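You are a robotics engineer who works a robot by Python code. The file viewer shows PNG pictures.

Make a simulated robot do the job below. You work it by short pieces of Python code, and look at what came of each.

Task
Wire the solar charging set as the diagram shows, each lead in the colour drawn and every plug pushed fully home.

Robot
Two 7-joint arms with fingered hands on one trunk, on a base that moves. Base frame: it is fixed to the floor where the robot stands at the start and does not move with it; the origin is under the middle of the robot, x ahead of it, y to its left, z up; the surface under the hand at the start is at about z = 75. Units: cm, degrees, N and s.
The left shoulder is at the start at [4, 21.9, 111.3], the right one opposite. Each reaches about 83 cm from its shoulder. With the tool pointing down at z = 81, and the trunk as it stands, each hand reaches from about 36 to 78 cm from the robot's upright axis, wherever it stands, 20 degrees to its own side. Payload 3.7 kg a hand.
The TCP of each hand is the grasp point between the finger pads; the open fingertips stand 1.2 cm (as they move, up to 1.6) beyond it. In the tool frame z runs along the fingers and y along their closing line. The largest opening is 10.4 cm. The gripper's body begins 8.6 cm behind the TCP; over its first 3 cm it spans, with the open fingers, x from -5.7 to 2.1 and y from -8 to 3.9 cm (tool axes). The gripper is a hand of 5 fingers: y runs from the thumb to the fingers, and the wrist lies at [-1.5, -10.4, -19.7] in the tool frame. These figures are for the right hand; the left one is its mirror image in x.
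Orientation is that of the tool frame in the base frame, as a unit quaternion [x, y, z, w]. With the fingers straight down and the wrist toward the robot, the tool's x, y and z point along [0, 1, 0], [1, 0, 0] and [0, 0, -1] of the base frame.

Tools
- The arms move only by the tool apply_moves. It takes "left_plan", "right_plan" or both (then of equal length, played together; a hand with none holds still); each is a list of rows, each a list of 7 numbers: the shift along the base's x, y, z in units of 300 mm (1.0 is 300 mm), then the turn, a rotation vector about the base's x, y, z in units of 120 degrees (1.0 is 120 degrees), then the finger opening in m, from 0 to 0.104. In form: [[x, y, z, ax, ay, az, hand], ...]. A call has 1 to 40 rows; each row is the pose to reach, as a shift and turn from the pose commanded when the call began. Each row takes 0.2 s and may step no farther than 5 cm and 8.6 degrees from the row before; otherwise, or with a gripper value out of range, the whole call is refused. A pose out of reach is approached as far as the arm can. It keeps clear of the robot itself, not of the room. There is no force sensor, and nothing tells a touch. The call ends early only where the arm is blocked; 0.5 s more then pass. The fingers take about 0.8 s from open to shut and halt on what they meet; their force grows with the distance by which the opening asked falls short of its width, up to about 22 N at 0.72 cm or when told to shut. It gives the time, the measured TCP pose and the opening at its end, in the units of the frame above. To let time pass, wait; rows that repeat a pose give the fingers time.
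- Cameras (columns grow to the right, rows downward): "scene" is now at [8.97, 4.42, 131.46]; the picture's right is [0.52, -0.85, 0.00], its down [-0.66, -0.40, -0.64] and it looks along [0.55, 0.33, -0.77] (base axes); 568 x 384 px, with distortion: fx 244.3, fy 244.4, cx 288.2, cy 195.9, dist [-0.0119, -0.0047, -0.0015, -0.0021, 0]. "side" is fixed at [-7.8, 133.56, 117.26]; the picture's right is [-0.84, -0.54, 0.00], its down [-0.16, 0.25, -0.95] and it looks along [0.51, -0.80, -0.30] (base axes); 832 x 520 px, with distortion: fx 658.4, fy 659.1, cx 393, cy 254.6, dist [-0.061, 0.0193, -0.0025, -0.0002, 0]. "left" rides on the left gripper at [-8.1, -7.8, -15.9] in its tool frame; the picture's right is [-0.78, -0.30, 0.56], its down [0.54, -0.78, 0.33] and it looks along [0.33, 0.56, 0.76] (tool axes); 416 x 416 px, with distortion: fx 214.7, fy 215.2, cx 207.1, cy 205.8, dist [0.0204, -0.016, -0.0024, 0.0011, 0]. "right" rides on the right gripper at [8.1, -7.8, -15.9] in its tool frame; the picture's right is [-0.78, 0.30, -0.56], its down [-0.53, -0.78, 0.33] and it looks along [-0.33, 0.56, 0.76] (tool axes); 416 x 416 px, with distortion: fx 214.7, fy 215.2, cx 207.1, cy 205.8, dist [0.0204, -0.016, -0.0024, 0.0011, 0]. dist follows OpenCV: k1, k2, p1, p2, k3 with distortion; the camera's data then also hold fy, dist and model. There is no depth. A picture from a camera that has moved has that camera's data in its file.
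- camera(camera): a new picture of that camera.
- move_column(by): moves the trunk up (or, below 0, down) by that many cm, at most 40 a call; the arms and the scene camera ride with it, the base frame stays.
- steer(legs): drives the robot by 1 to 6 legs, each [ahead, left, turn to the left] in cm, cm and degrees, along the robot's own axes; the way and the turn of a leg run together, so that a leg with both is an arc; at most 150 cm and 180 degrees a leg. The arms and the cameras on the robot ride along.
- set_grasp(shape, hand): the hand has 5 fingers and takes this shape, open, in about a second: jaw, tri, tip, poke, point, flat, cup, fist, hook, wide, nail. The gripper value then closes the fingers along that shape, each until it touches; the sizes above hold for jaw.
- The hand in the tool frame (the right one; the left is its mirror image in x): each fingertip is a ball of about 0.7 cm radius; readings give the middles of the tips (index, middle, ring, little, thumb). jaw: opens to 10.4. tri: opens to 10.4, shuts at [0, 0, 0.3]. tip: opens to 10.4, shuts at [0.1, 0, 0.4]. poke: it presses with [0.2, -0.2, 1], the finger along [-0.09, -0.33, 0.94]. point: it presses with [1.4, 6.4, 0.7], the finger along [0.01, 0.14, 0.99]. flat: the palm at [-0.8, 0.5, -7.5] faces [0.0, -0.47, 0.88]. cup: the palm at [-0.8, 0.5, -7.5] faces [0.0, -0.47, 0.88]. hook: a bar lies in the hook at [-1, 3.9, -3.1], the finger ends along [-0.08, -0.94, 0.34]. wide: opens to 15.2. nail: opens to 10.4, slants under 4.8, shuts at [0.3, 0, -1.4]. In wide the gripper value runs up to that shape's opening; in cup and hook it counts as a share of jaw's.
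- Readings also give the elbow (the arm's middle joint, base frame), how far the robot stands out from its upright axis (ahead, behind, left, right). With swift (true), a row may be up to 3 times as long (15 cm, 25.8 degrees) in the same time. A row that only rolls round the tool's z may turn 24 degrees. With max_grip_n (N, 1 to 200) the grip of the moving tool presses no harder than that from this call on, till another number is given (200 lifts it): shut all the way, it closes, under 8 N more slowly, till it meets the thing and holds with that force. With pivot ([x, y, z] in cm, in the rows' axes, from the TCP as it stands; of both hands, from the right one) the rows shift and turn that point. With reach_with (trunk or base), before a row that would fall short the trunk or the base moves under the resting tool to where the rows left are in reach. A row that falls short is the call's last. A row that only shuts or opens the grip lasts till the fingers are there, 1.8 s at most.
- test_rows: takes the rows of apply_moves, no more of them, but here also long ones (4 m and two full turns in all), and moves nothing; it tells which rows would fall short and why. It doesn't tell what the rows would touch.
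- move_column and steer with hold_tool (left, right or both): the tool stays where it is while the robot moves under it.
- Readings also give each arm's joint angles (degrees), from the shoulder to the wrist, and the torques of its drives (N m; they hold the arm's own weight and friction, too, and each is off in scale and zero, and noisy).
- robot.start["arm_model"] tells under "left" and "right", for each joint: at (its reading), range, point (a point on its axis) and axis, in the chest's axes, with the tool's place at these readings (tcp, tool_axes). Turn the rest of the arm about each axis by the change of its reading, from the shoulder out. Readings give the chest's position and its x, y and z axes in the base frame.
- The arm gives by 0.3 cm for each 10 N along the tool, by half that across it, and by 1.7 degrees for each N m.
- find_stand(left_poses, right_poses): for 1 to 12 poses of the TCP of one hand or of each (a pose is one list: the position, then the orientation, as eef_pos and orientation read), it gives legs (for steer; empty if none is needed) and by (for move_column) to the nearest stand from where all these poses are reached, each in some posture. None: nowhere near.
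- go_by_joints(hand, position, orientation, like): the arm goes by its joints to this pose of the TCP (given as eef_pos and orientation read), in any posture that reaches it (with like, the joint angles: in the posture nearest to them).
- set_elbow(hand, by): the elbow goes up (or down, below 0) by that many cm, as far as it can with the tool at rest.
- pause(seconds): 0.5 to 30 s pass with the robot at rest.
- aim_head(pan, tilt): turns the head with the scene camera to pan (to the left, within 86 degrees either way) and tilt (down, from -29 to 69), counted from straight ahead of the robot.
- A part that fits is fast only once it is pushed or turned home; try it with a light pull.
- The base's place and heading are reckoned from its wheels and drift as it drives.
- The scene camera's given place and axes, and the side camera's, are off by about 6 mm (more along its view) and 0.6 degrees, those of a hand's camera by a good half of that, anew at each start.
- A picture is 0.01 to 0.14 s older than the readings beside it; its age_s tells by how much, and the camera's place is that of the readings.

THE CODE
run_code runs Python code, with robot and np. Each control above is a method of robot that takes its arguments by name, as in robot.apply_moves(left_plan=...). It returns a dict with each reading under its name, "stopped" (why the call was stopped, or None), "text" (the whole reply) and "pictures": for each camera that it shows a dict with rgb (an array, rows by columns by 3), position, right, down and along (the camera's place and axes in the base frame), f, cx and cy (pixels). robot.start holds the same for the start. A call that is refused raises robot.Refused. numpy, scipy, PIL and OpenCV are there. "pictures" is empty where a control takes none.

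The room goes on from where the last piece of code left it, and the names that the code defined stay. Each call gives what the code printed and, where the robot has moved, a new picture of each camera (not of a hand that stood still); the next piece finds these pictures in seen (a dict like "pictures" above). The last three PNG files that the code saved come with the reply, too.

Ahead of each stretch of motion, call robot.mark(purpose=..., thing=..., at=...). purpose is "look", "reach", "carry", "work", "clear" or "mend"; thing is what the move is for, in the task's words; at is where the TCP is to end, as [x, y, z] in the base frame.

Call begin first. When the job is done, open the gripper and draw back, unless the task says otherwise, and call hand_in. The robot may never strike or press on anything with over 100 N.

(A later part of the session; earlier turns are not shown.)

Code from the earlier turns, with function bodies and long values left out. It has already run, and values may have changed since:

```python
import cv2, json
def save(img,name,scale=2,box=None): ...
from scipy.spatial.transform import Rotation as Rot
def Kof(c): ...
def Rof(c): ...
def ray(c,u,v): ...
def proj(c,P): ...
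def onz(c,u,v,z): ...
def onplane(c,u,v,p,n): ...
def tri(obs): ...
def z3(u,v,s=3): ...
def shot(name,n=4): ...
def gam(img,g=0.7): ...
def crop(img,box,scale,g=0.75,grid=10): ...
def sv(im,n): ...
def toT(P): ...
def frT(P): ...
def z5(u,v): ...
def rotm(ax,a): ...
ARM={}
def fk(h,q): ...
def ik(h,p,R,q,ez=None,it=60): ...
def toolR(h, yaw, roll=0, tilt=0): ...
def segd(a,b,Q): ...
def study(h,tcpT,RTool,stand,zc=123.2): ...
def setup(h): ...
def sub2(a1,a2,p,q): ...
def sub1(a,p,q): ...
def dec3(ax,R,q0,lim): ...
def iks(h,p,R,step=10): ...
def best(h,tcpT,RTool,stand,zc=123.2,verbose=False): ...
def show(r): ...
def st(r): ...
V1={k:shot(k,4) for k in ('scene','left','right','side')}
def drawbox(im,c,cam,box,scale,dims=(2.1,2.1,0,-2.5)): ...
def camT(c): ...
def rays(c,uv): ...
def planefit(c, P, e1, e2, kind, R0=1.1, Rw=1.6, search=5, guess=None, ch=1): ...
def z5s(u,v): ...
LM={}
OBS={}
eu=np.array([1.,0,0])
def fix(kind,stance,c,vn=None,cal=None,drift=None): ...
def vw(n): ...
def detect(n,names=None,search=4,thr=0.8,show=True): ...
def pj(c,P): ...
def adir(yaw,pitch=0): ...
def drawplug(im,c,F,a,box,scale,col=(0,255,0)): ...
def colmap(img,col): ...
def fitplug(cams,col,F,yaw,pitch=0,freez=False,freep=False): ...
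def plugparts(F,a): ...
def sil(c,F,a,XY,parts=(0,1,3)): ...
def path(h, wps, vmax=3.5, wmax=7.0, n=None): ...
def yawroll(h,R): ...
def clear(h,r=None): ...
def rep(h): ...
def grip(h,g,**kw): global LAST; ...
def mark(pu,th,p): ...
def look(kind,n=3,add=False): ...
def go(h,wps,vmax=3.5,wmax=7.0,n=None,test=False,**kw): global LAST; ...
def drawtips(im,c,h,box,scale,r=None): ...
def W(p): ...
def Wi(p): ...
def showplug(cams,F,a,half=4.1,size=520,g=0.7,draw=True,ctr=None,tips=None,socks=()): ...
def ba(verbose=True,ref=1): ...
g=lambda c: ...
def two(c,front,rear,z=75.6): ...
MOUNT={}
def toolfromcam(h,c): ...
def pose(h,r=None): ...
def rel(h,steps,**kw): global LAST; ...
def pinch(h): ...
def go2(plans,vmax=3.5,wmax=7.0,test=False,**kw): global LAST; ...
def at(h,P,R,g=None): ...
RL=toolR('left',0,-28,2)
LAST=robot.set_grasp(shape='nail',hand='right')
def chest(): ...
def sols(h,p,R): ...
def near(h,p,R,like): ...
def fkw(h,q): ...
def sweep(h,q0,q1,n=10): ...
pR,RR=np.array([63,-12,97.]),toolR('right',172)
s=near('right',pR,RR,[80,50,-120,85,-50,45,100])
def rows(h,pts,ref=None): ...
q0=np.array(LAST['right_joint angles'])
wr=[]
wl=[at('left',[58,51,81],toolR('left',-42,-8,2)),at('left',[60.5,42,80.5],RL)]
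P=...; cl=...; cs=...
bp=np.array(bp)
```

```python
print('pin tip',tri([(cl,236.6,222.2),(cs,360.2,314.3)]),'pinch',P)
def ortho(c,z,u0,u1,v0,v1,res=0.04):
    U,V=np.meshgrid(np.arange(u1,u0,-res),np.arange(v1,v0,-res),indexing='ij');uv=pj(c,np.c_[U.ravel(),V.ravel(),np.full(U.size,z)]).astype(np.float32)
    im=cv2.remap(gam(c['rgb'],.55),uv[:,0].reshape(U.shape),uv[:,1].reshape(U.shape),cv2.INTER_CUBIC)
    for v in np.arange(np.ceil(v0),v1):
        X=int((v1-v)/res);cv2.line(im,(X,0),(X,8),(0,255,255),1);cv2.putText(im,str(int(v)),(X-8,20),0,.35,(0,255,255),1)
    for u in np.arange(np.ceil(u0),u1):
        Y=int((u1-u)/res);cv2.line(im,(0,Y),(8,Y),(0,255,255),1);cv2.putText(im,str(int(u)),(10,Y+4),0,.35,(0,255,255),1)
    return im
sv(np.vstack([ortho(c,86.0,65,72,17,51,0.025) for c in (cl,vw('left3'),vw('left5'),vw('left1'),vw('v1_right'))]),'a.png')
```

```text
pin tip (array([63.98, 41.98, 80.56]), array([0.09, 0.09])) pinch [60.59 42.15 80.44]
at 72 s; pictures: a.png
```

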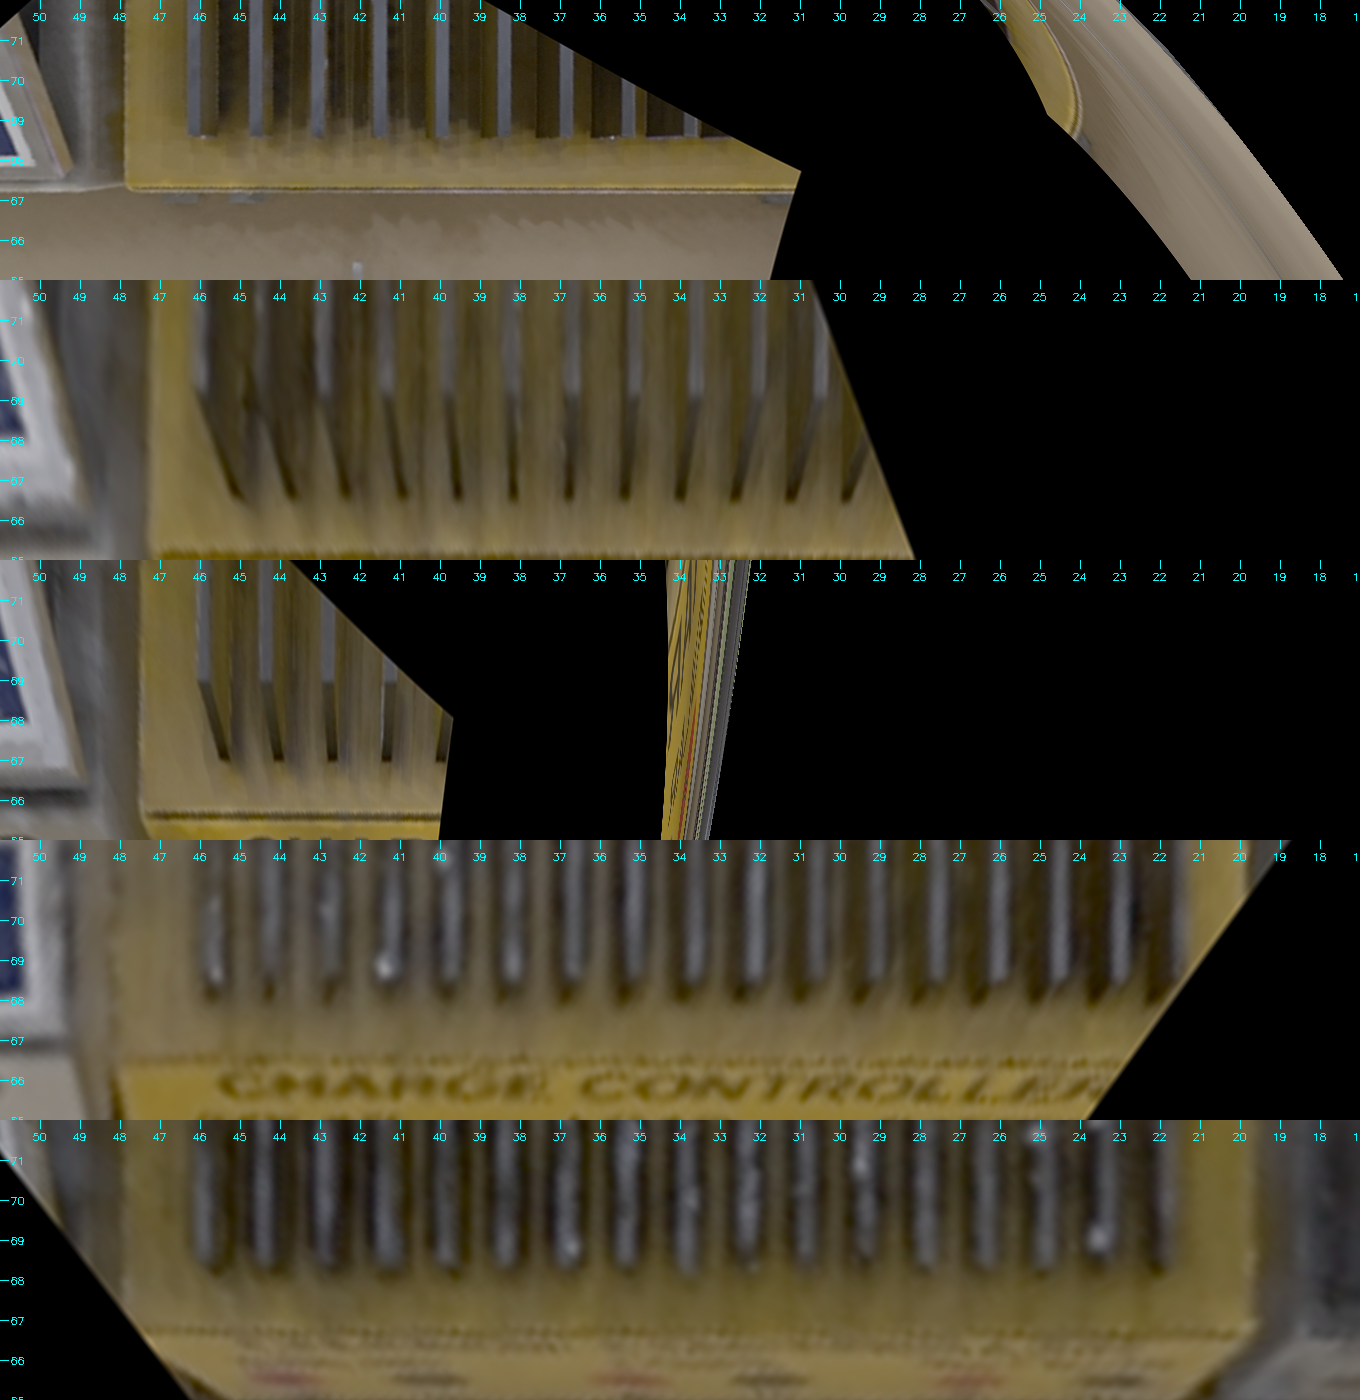

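```python
FINZ=86.3;FINV=np.array([33.67+(8-i)*1.51 for i in range(17)])
def shifted(c,d): e=dict(c);e['position']=c['position']+d;return e
def finreg(c,show=True):
    vs=np.arange(19,49,0.02);us=np.arange(69.0,71.5,0.1);U,V=np.meshgrid(us,vs,indexing='ij');P=np.c_[U.ravel(),V.ravel(),np.full(U.size,FINZ)]
    uv=pj(c,P).astype(np.float32);Q=(P-c['position'])@Rof(c)
    ok=((uv>2)&(uv<413)).all(1)&(Q[:,2]>2)&(np.abs(Q[:,:2]).max(1)<1.1*Q[:,2]);ok=ok.reshape(U.shape)
    im=cv2.remap(c['rgb'][...,2].astype(np.float32),uv[:,0].reshape(U.shape),uv[:,1].reshape(U.shape),cv2.INTER_LINEAR)
    prof=(im*ok).sum(0)/np.maximum(ok.sum(0),1);good=ok.sum(0)>10;res=[]
    for f in FINV:
        m=np.abs(vs-f)<0.75
        if not good[m].all() or abs(f-c['position'][1])>8: continue
        k=np.convolve(prof,np.ones(15)/15,'same');v0=vs[m][np.argmax(k[m])];m=np.abs(vs-v0)<0.35;w=prof[m]-(prof[m].min()+prof[m].max())/2;res.append((f,(vs[m]*(w>0)).sum()/(w>0).sum()-f))
    res=np.array(res);x=res[:,0]-c['position'][1];k,b=np.polyfit(x,res[:,1],1);e=res[:,1]-k*x-b;m=np.abs(e)<0.1;k,b=np.polyfit(x[m],res[m,1],1)
    if show: print('fins',m.sum(),'of',len(m),'dv',round(-b,3),'dz',round(-k*(c['position'][2]-FINZ),3),'rms',round(float(np.std(res[m,1]-k*x[m]-b)),3))
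    return np.array([0,-b,-k*(c['position'][2]-FINZ)])
for nm in ('left3','left5'):
    try: finreg(vw(nm))
    except Exception as e: print(e)
d=finreg(cl);print(tri([(shifted(cl,d),236.6,222.2),(cs,360.2,314.3)]))
mark('carry','brown lead',LM['C+']+[-4,0,0])
LAST=robot.set_elbow(hand='left',by=6);rep('left')
RL=toolR('left',0,-39,2)
go('left',[at('left',[61.8,33,79.8],RL)],vmax=2.5,wmax=4)
```

```text
fins 9 of 9 dv -0.026 dz -0.08 rms 0.017
fins 2 of 2 dv -0.029 dz -0.118 rms 0.0
fins 7 of 7 dv -0.306 dz -0.003 rms 0.005
(array([64.  , 41.69, 80.46]), array([0.04, 0.04]))
left p [60.37 41.36 79.22] yrt [  1.22 -28.12   1.42] w 0.74 elb [ 44.  65. 113.] q [ 60.  51. -95. 109.  56. -78. 156.] fore 10.1 chz 123.25 stop None
left p [61.59 31.91 78.7 ] yrt [  1.46 -39.02   1.4 ] w 0.74 elb [ 46.  61. 110.] q [ 58.  42. -92. 104.  59. -71. 158.] fore 8.2 chz 123.28 stop None
at 74 s; pictures: scene, left, side
```

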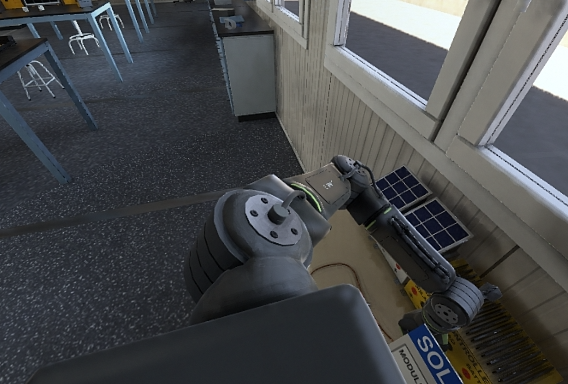

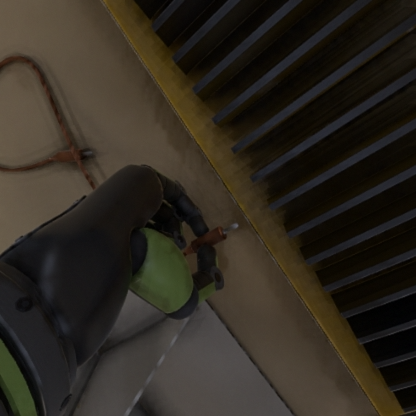

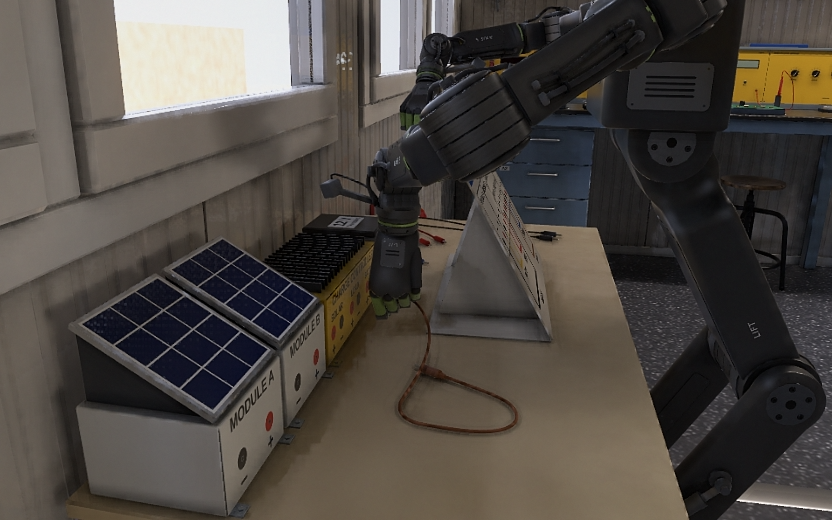

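```python
def inhand(h,c,tip):
    R=Rof(c);return R.T@(np.array(tip)-c['position'])
def fromhand(c,t): return c['position']+Rof(c)@t
TIPC=inhand('left',shifted(cl,d),[64.0,41.69,80.46]);print(TIPC)
cl=look('left');d=finreg(cl);cl=shifted(cl,d);tip=fromhand(cl,TIPC);print('tip',tip,'socket',LM['C+'])
mv=LM['C+']+[-0.9,0,0]-tip;print(mv)
rel('left',[mv*.25,mv*.6,mv*.88,mv])
cl=look('left');d=finreg(cl);cl=shifted(cl,d);tip=fromhand(cl,TIPC);print('tip',tip,'socket',LM['C+'])
cs=look('side');cr=look('right');PL=1.6
sv(showplug([cl,cs,cr],tip-eu*PL,eu,half=4,size=560,socks=['C+','C-']),'a.png')
```

```text
[ 2.27  1.31 16.79]
fins 9 of 9 dv -0.224 dz 0.042 rms 0.005
tip [65.24 32.54 79.88] socket [66.87 26.   78.95]
[ 0.73 -6.54 -0.92]
left p [62.4  25.46 77.85] yrt [  1.35 -38.86   1.47] w 0.74 elb [ 49.  56. 108.] q [ 57.  31. -93.  99.  58. -74. 163.] fore 6.6 chz 123.33 stop None
   tips [-0.27, 0.99, -1.41] [-0.31, -1.32, -1.41] tq [12.24, 1.91, 6.21, 2.53, -0.01, -0.07, -0.04] t 75.6
fins 9 of 9 dv -0.346 dz -0.007 rms 0.004
tip [66.04 25.96 78.98] socket [66.87 26.   78.95]
at 76 s; pictures: scene, left, side, a.png
```

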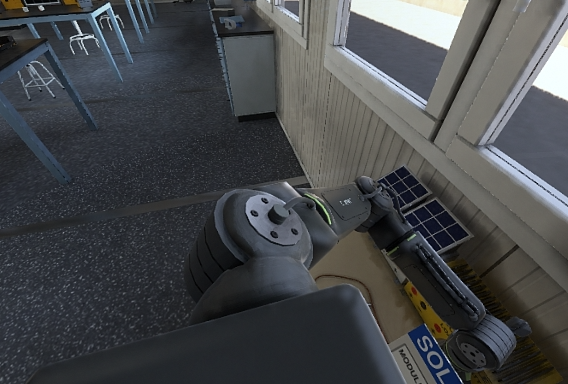

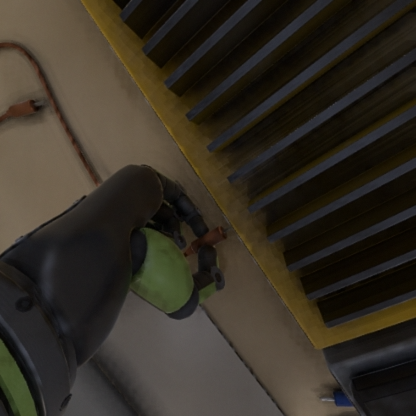

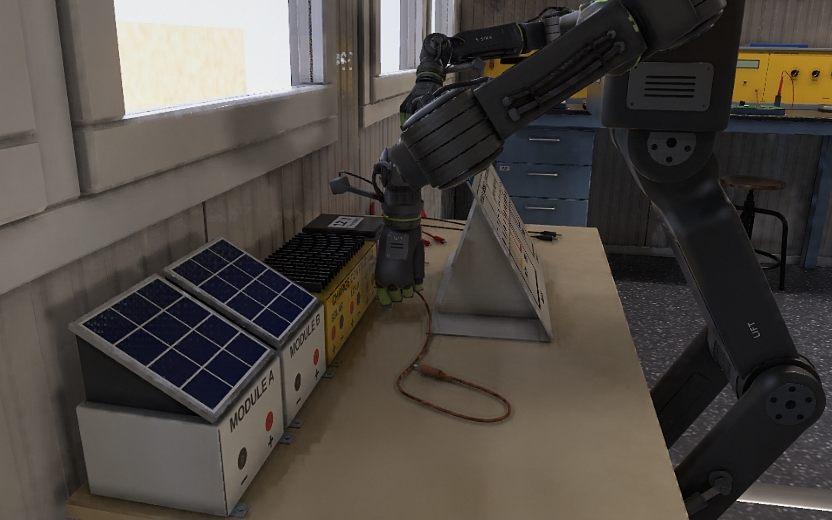

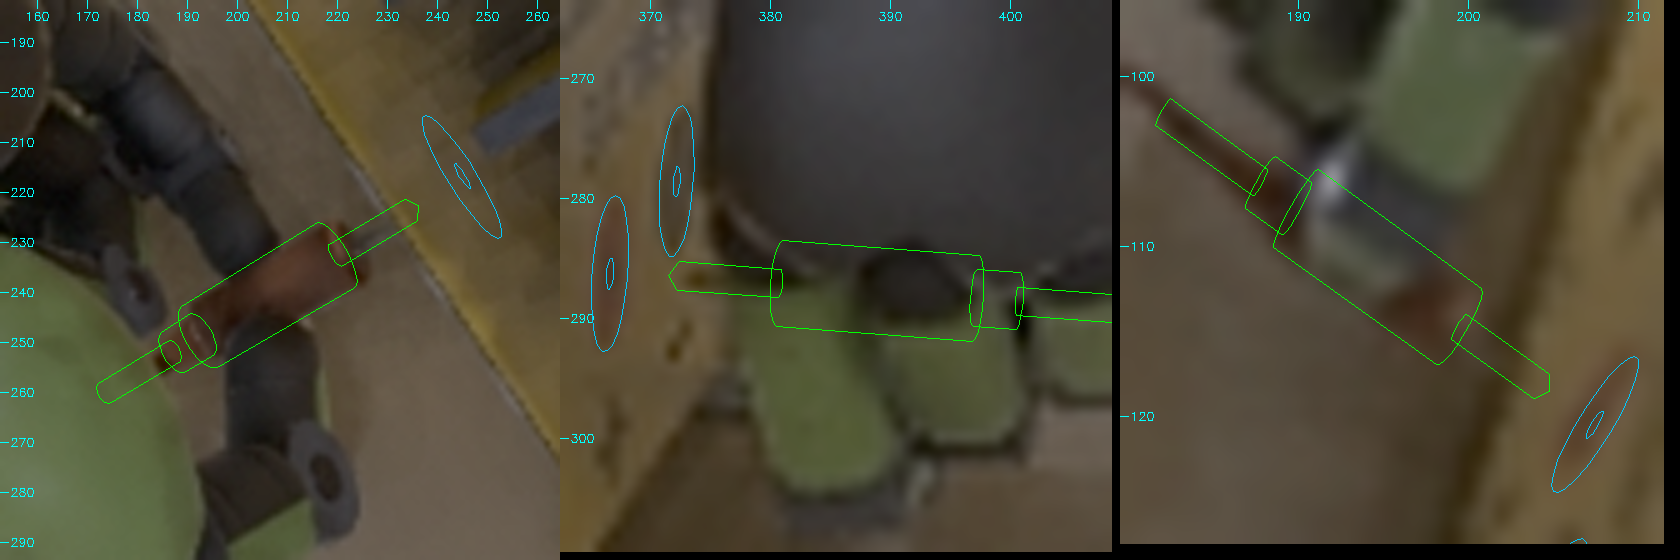

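```python
PL=1.5
cs=look('side',8);cr=look('right',8)
print('tip px',pj(cs,tip[None]),'socket px',pj(cs,LM['C+'][None]),OBS['side']['C+'])
def enh(img,box,s):
    x0,y0,x1,y1=box;im=img.astype(float).copy();r=im[y0:y1,x0:x1];lo,hi=np.percentile(r,1),np.percentile(r,99.7);return crop(np.clip((im-lo)/(hi-lo)*255,0,255).astype(np.uint8),box,s,1.0,5)
dif=np.clip(128+3*(cs['rgb'].astype(float)-V1['side']['rgb']*cs['rgb'][300:340,330:350].mean()/V1['side']['rgb'][300:340,330:350].mean()),0,255).astype(np.uint8)
sv(np.hstack([enh(cs['rgb'],(358,272,388,302),20),crop(dif,(358,272,388,302),20,1,5),enh(cr['rgb'],(188,102,218,132),20)]),'a.png')
```

```text
tip px [[371.52 286.43]] socket px [[366.68 286.31]] [366.75 286.31]
at 76 s; pictures: a.png
```

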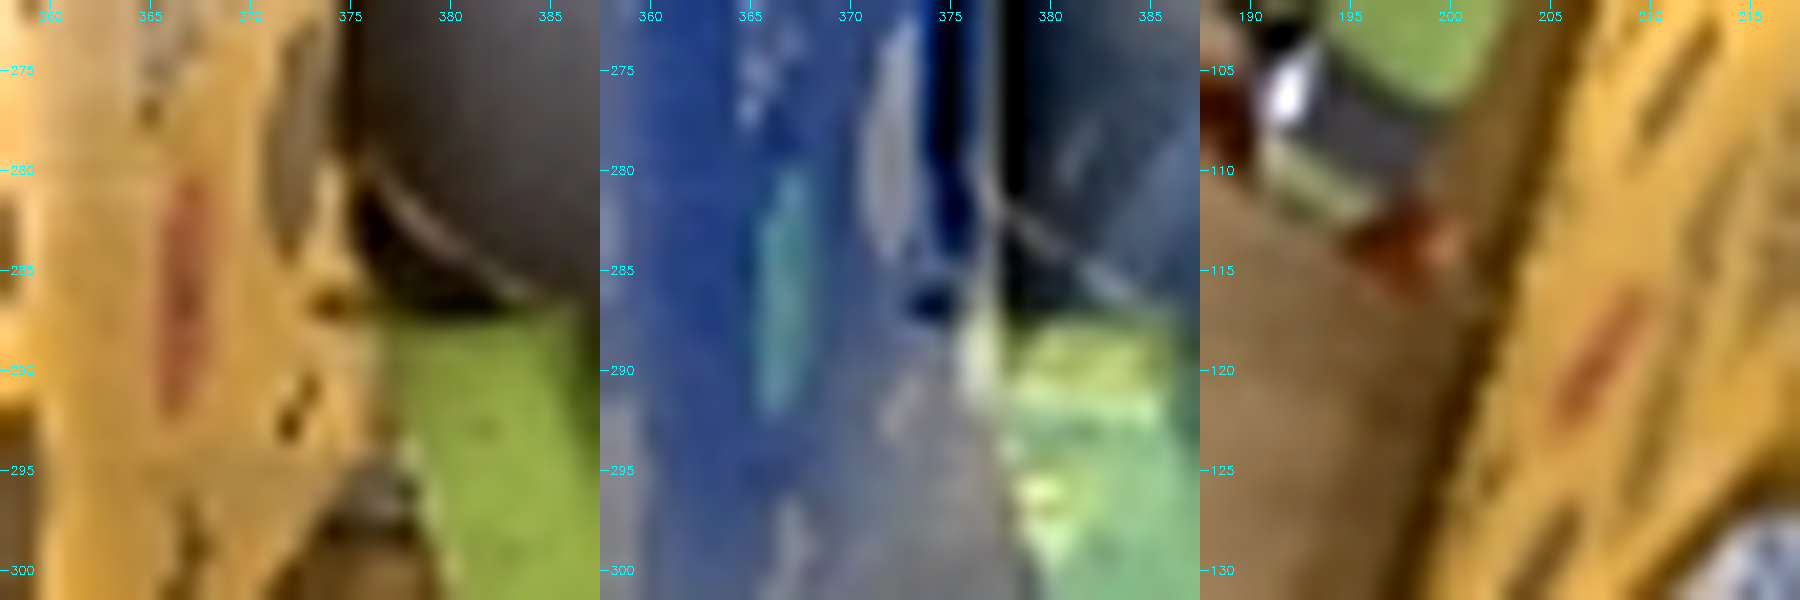

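```python
def handview(c,h,s=8): return crop(c['rgb'],(170,200,250,275) if h=='left' else (165,200,245,275),s,0.55)
c0=cl
mark('work','brown lead',pose('left')[0]+[2.55,0,0])
rel('left',[(.5,.03,0),(.9,.03,0),(1.2,.03,0),(1.5,.03,0)])
cl=look('left');d=finreg(cl);cl=shifted(cl,d);tip=fromhand(cl,TIPC);print('tip',tip)
cs=look('side');cr=look('right')
sv(np.hstack([handview(c0,'left'),handview(cl,'left')]),'a.png');sv(np.hstack([enh(cs['rgb'],(358,272,398,302),16),enh(cr['rgb'],(183,102,223,132),16)]),'b.png')
```

```text
left p [63.73 25.43 77.77] yrt [  1.5  -39.     1.44] w 0.79 elb [ 50.  55. 108.] q [ 58.  30. -92.  96.  59. -73. 161.] fore 7.4 chz 123.33 stop None
   tips [-0.27, 0.99, -1.41] [-0.31, -1.32, -1.41] tq [14.16, 1.82, 7.0, 1.72, -0.48, 0.16, -0.03] t 76.9
fins 10 of 10 dv -0.347 dz 0.06 rms 0.004
tip [67.37 25.94 78.97]
at 77 s; pictures: scene, left, side, a.png, b.png
```

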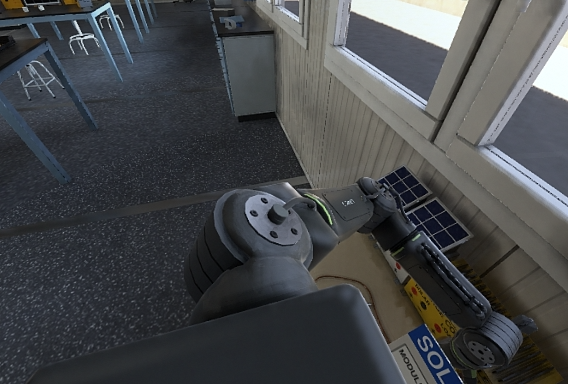

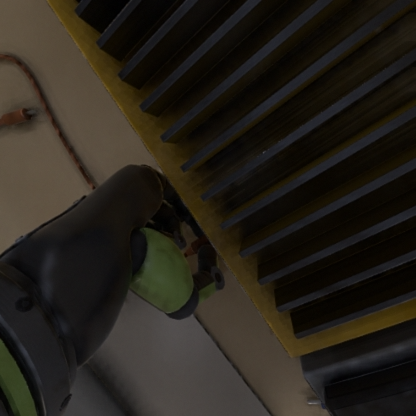

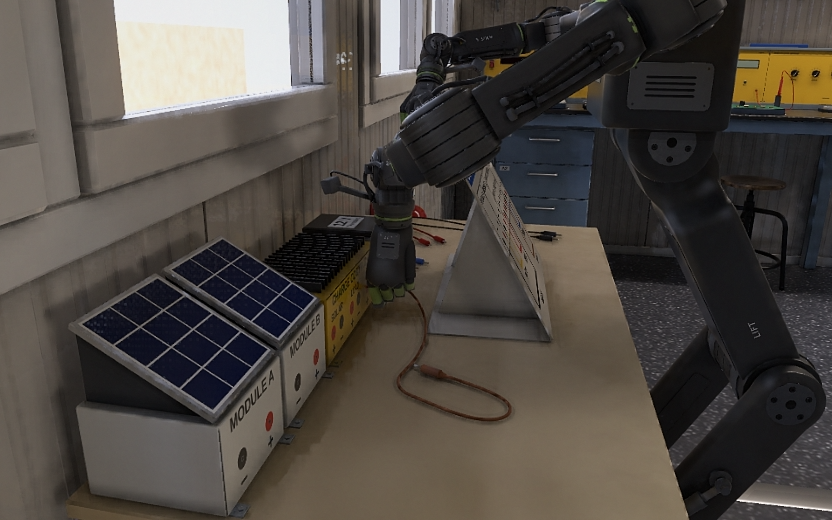

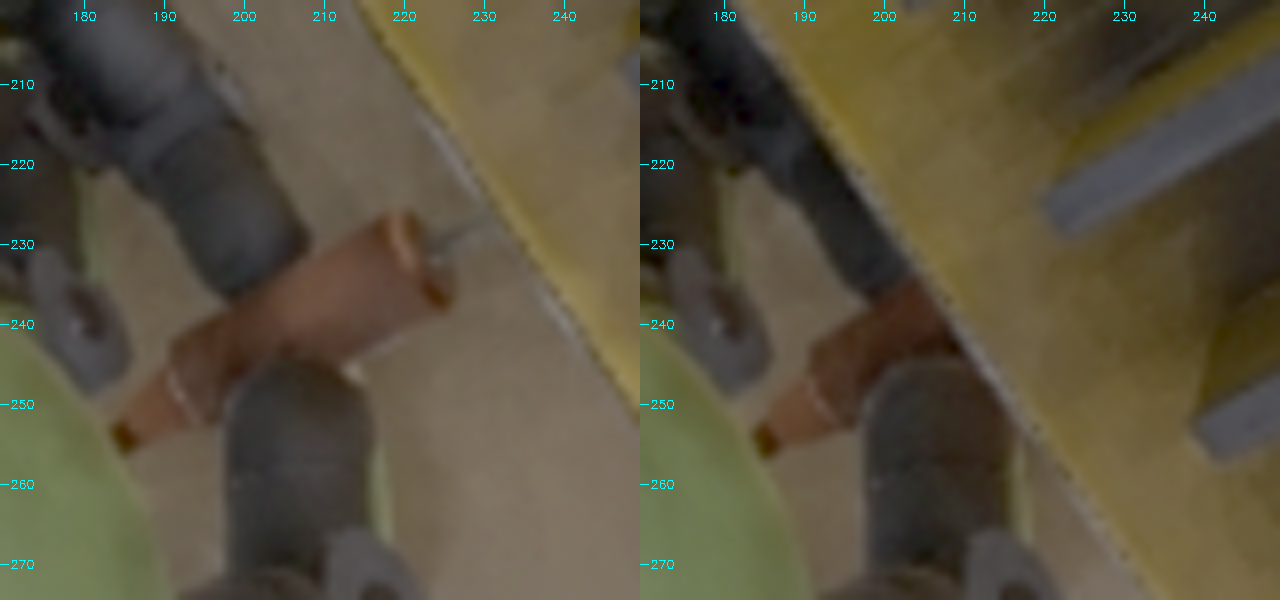

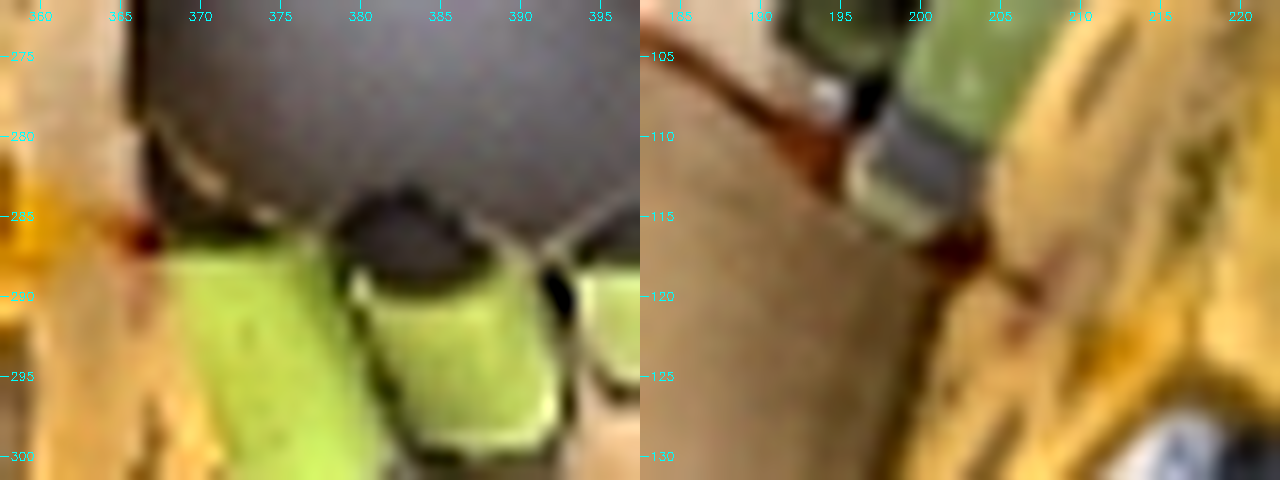

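```python
rel('left',[(0,0,0),(.35,0,0),(.7,0,0),(1.0,0,0),(1.25,0,0)],max_grip_n=12)
cl=look('left');d=finreg(cl);cl=shifted(cl,d);tip=fromhand(cl,TIPC);print('tip',tip)
cs=look('side');cr=look('right')
sv(np.hstack([handview(c0,'left'),handview(cl,'left')]),'a.png');sv(np.hstack([enh(cs['rgb'],(353,272,403,302),16),enh(cr['rgb'],(183,102,223,132),16)]),'b.png')
```

```text
left p [64.56 25.36 77.81] yrt [  1.47 -38.87   1.26] w 0.63 elb [ 50.  55. 108.] q [ 58.  29. -91.  93.  60. -73. 159.] fore 8.1 chz 123.19 stop None
   tips [-0.38, 0.98, -1.38] [0.02, -1.14, -1.5] tq [17.8, 3.18, 9.33, 0.49, -2.04, 0.68, 0.23] t 78.4
fins 11 of 11 dv -0.216 dz -0.077 rms 0.028
tip [68.2  26.   78.86]
at 78 s; pictures: scene, left, side, a.png, b.png
```

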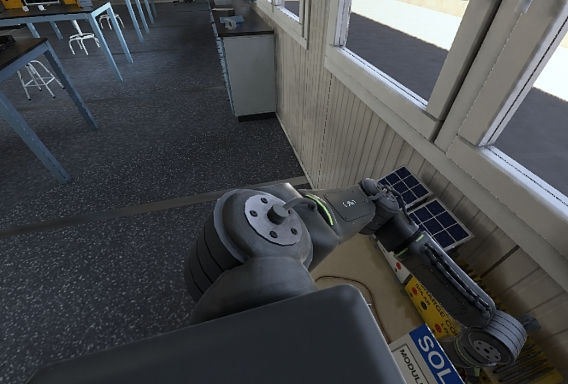

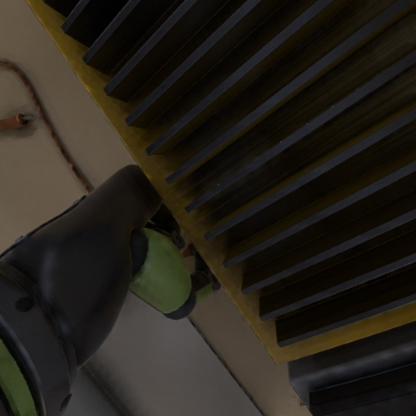

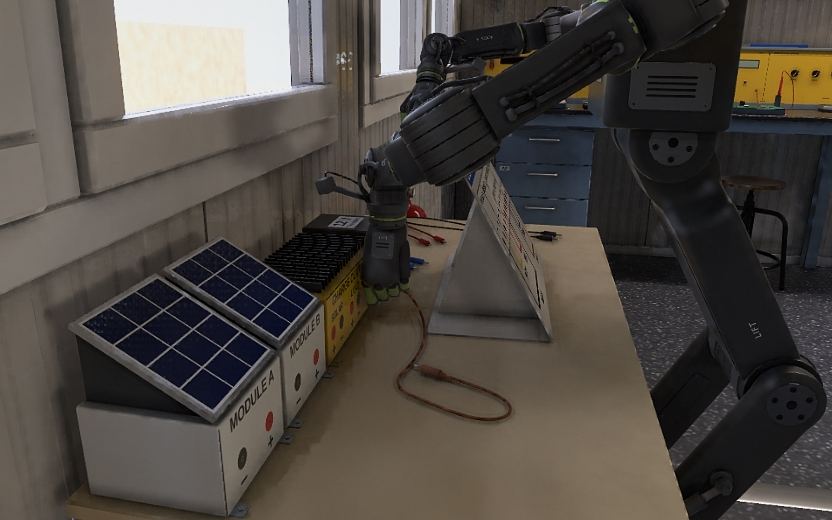

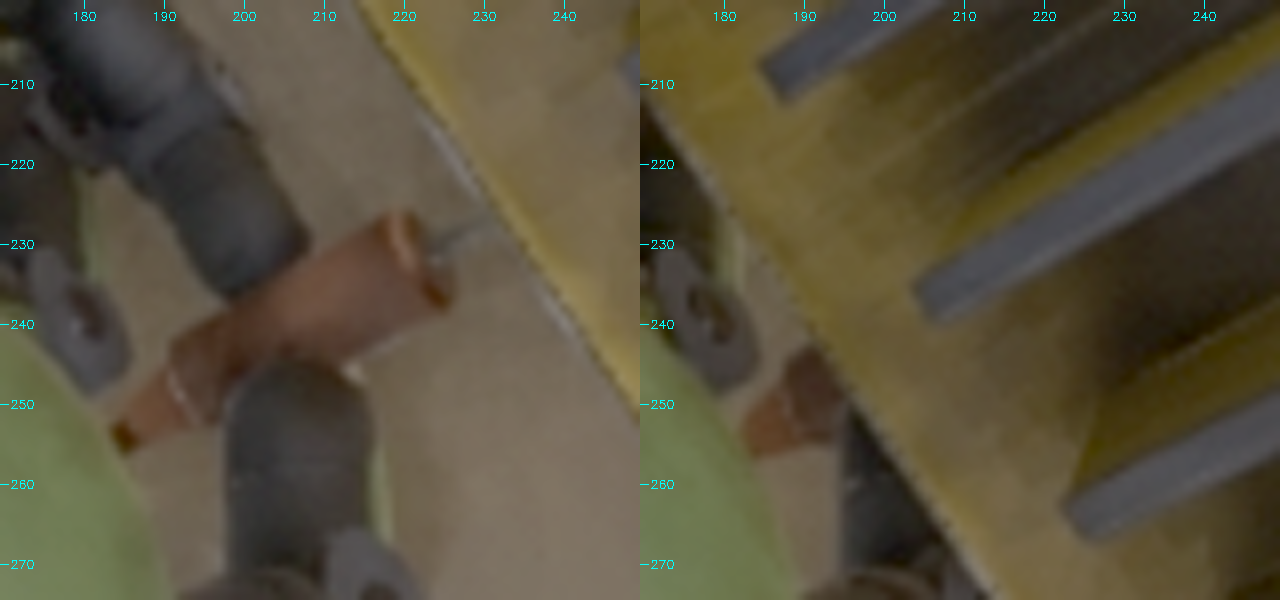

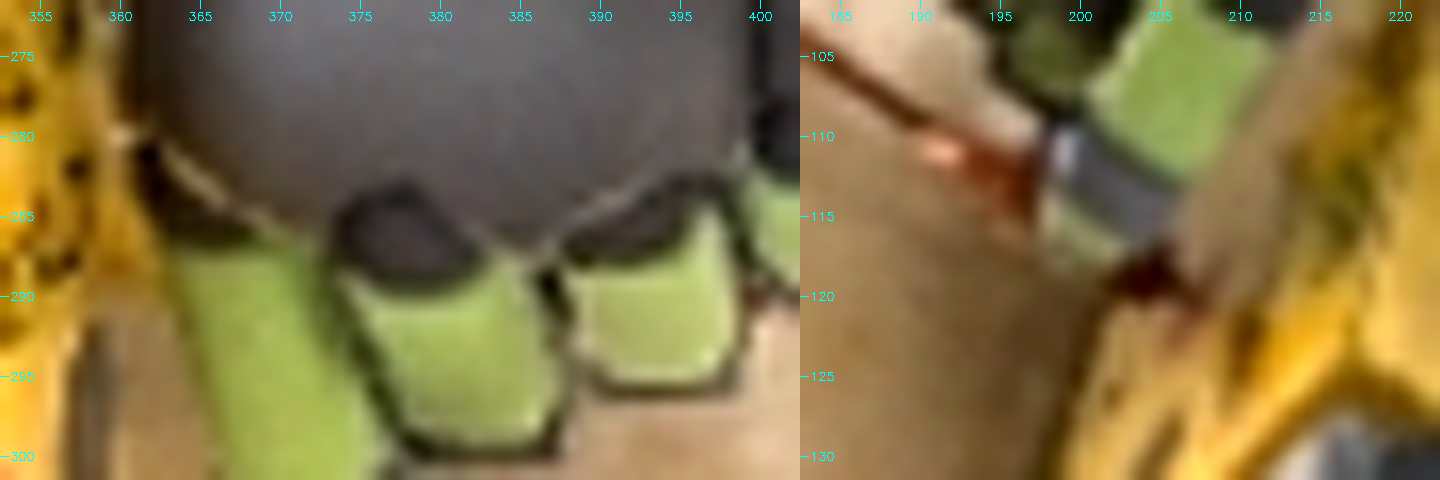

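```python
def force(h,t0,r=None):
    r=LAST if r is None else r;c,Rb=chest();t,R,P,X=fk(h,r[h+'_joint angles']);t=t+R@pinch(h);J=np.cross(X,(t-P)/100)
    w=np.array([1,1,1,1.5,3,3,3]);dt=np.array(r[h+'_joint torques'])-t0
    return Rb@np.linalg.lstsq(J*w[:,None],dt*w,rcond=None)[0]
T0=np.array([12.24,1.91,6.21,2.53,-0.01,-0.07,-0.04]);print(force('left',T0))
cr=look('right',10)
ims=[showplug([cr],LM['C+']-eu*g,eu,half=4,size=560,draw=dr,g=0.5,ctr=LM['C+']-eu*2) for g,dr in ((0,False),(0,True),(0.5,True))]
sv(np.hstack(ims),'a.png')
```

```text
[10.17  0.57  2.45]
at 78 s; pictures: a.png
```

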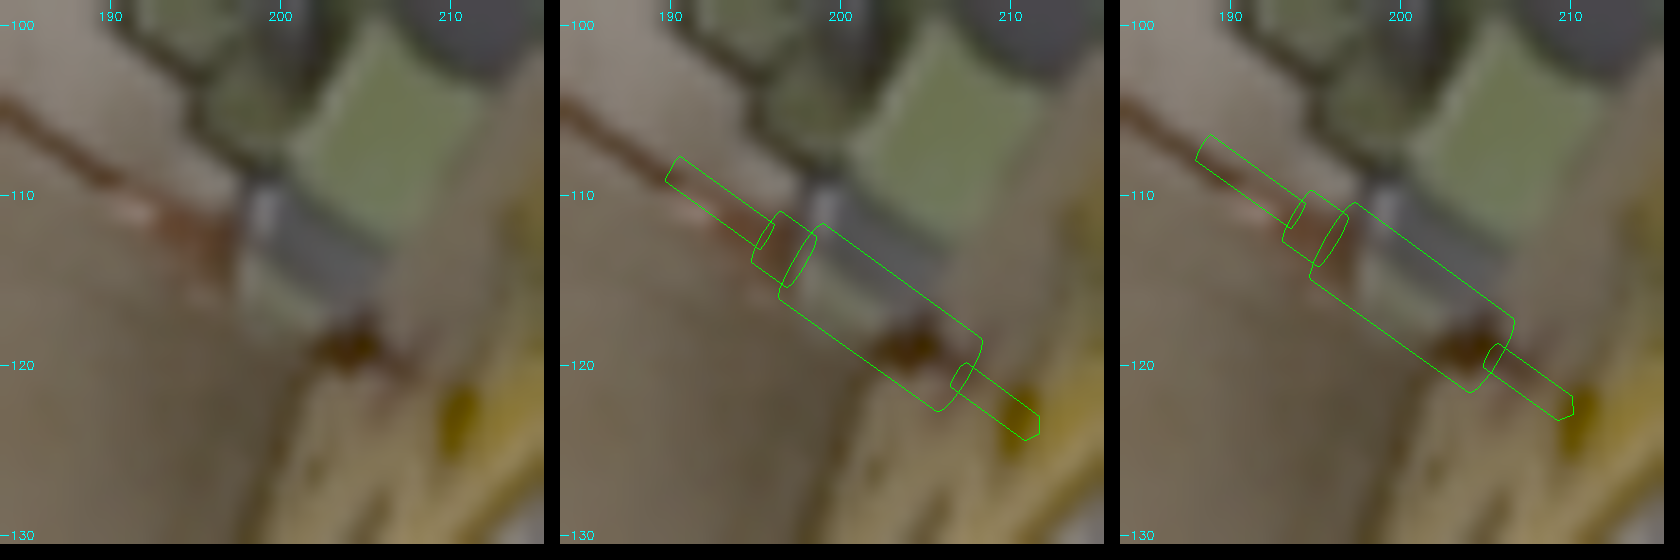

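```python
rel('left',[(0,0,0),(.2,0,0),(.4,0,0)],max_grip_n=22);print(force('left',T0))
cl=look('left');cr=look('right',8)
sv(np.hstack([handview(c0,'left'),handview(cl,'left')]),'a.png')
sv(np.hstack([showplug([cr],LM['C+']-eu*g,eu,half=4,size=560,draw=dr,g=0.5,ctr=LM['C+']-eu*2) for g,dr in ((0,False),(0,True),(0.5,True))]),'b.png')
```

```text
left p [64.8  25.46 77.74] yrt [  1.47 -38.84   1.14] w 0.63 elb [ 50.  55. 108.] q [ 58.  29. -91.  92.  60. -73. 159.] fore 8.3 chz 123.26 stop None
   tips [-0.56, 0.89, -1.46] [-0.12, -1.07, -1.67] tq [19.49, 2.57, 10.81, -0.71, -3.07, 1.11, 0.36] t 79.3
[15.65 -0.62  0.98]
at 79 s; pictures: scene, side, a.png, b.png
```

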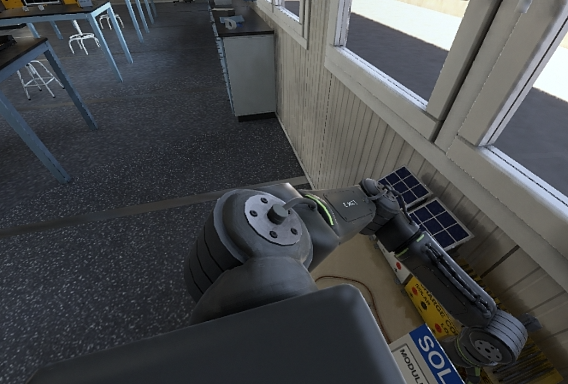

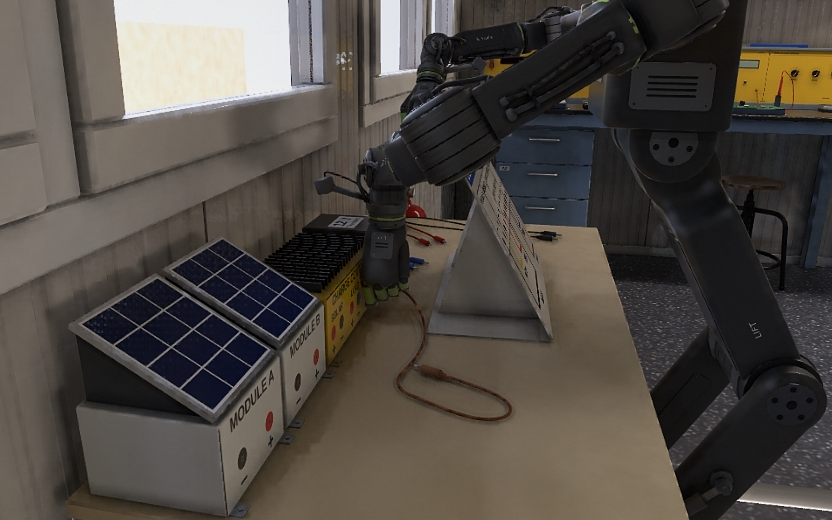

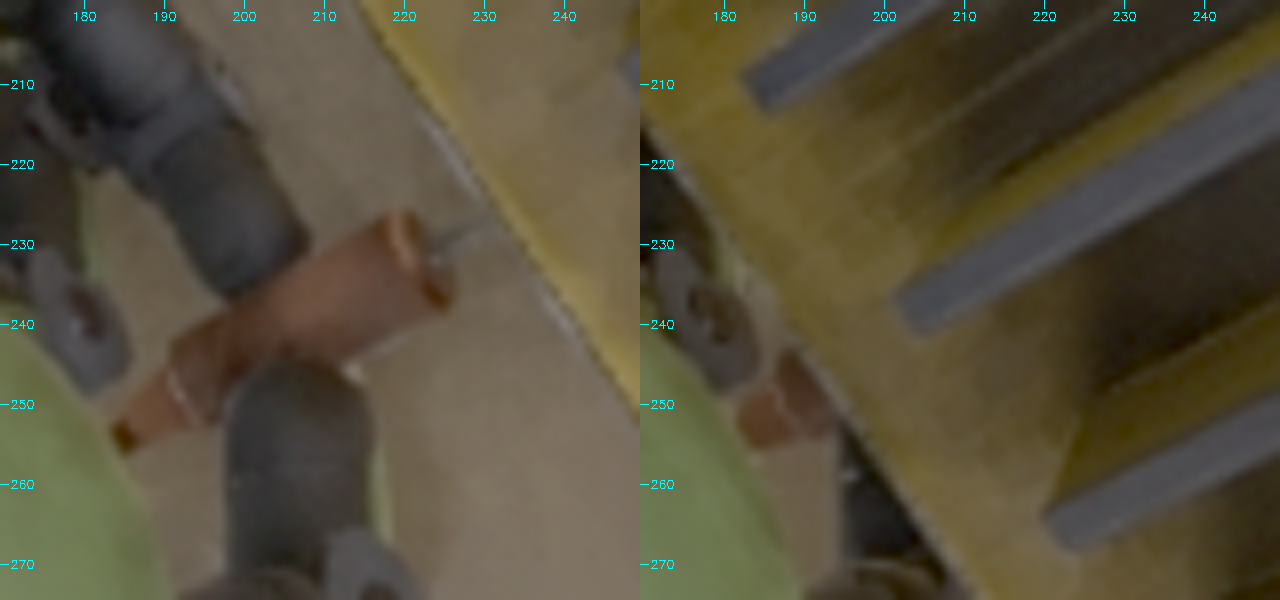

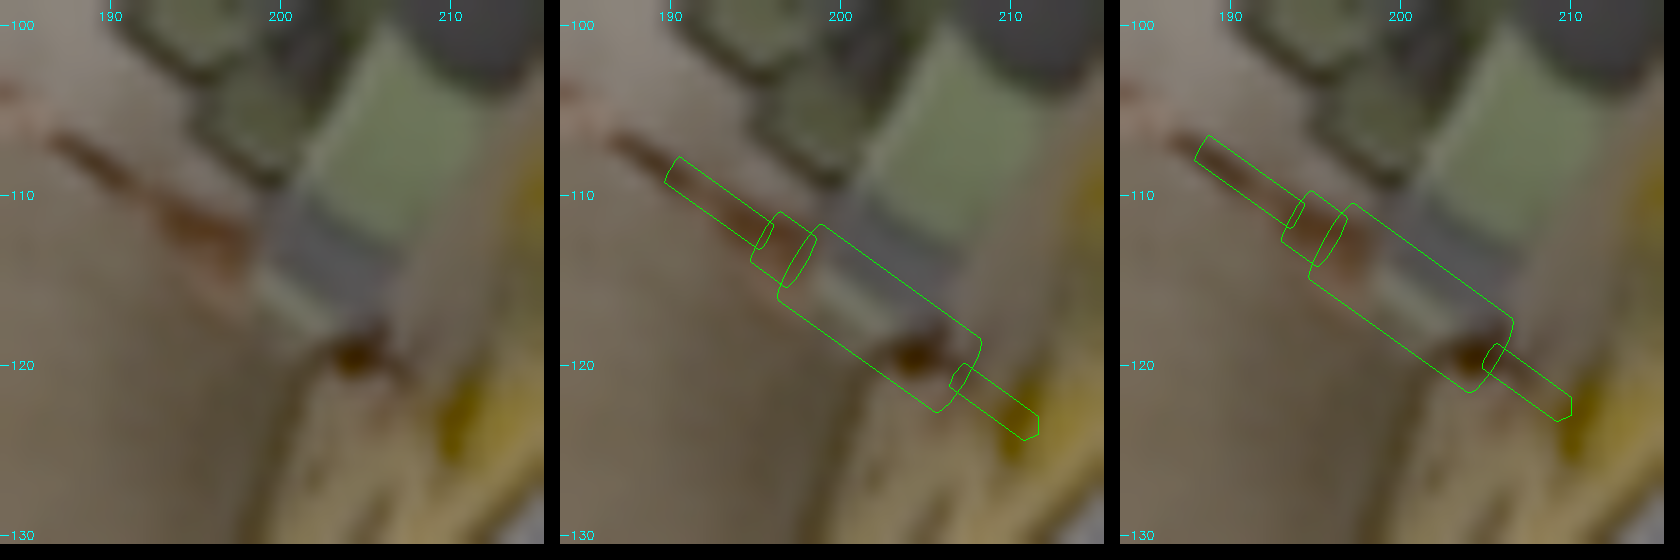

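```python
c1=cl
rel('left',[(.2,0,0),(.4,0,0)]);print(force('left',T0))
cl=look('left');cr=look('right',8)
sv(np.hstack([handview(c1,'left'),handview(cl,'left')]),'a.png')
sv(np.hstack([showplug([cr],LM['C+']-eu*g,eu,half=4,size=560,draw=dr,g=0.5,ctr=LM['C+']-eu*2) for g,dr in ((0,False),(0,True),(0.5,True))]),'b.png')
```

```text
left p [64.92 25.39 77.69] yrt [  1.44 -38.94   1.08] w 0.62 elb [ 50.  55. 108.] q [ 58.  29. -91.  92.  61. -73. 158.] fore 8.4 chz 123.28 stop None
   tips [-0.43, 0.93, -1.36] [0.13, -1.15, -1.67] tq [20.76, 2.51, 11.48, -1.29, -3.49, 1.35, 0.38] t 80.1
[18.18 -0.88  1.02]
at 80 s; pictures: scene, side, a.png, b.png
```

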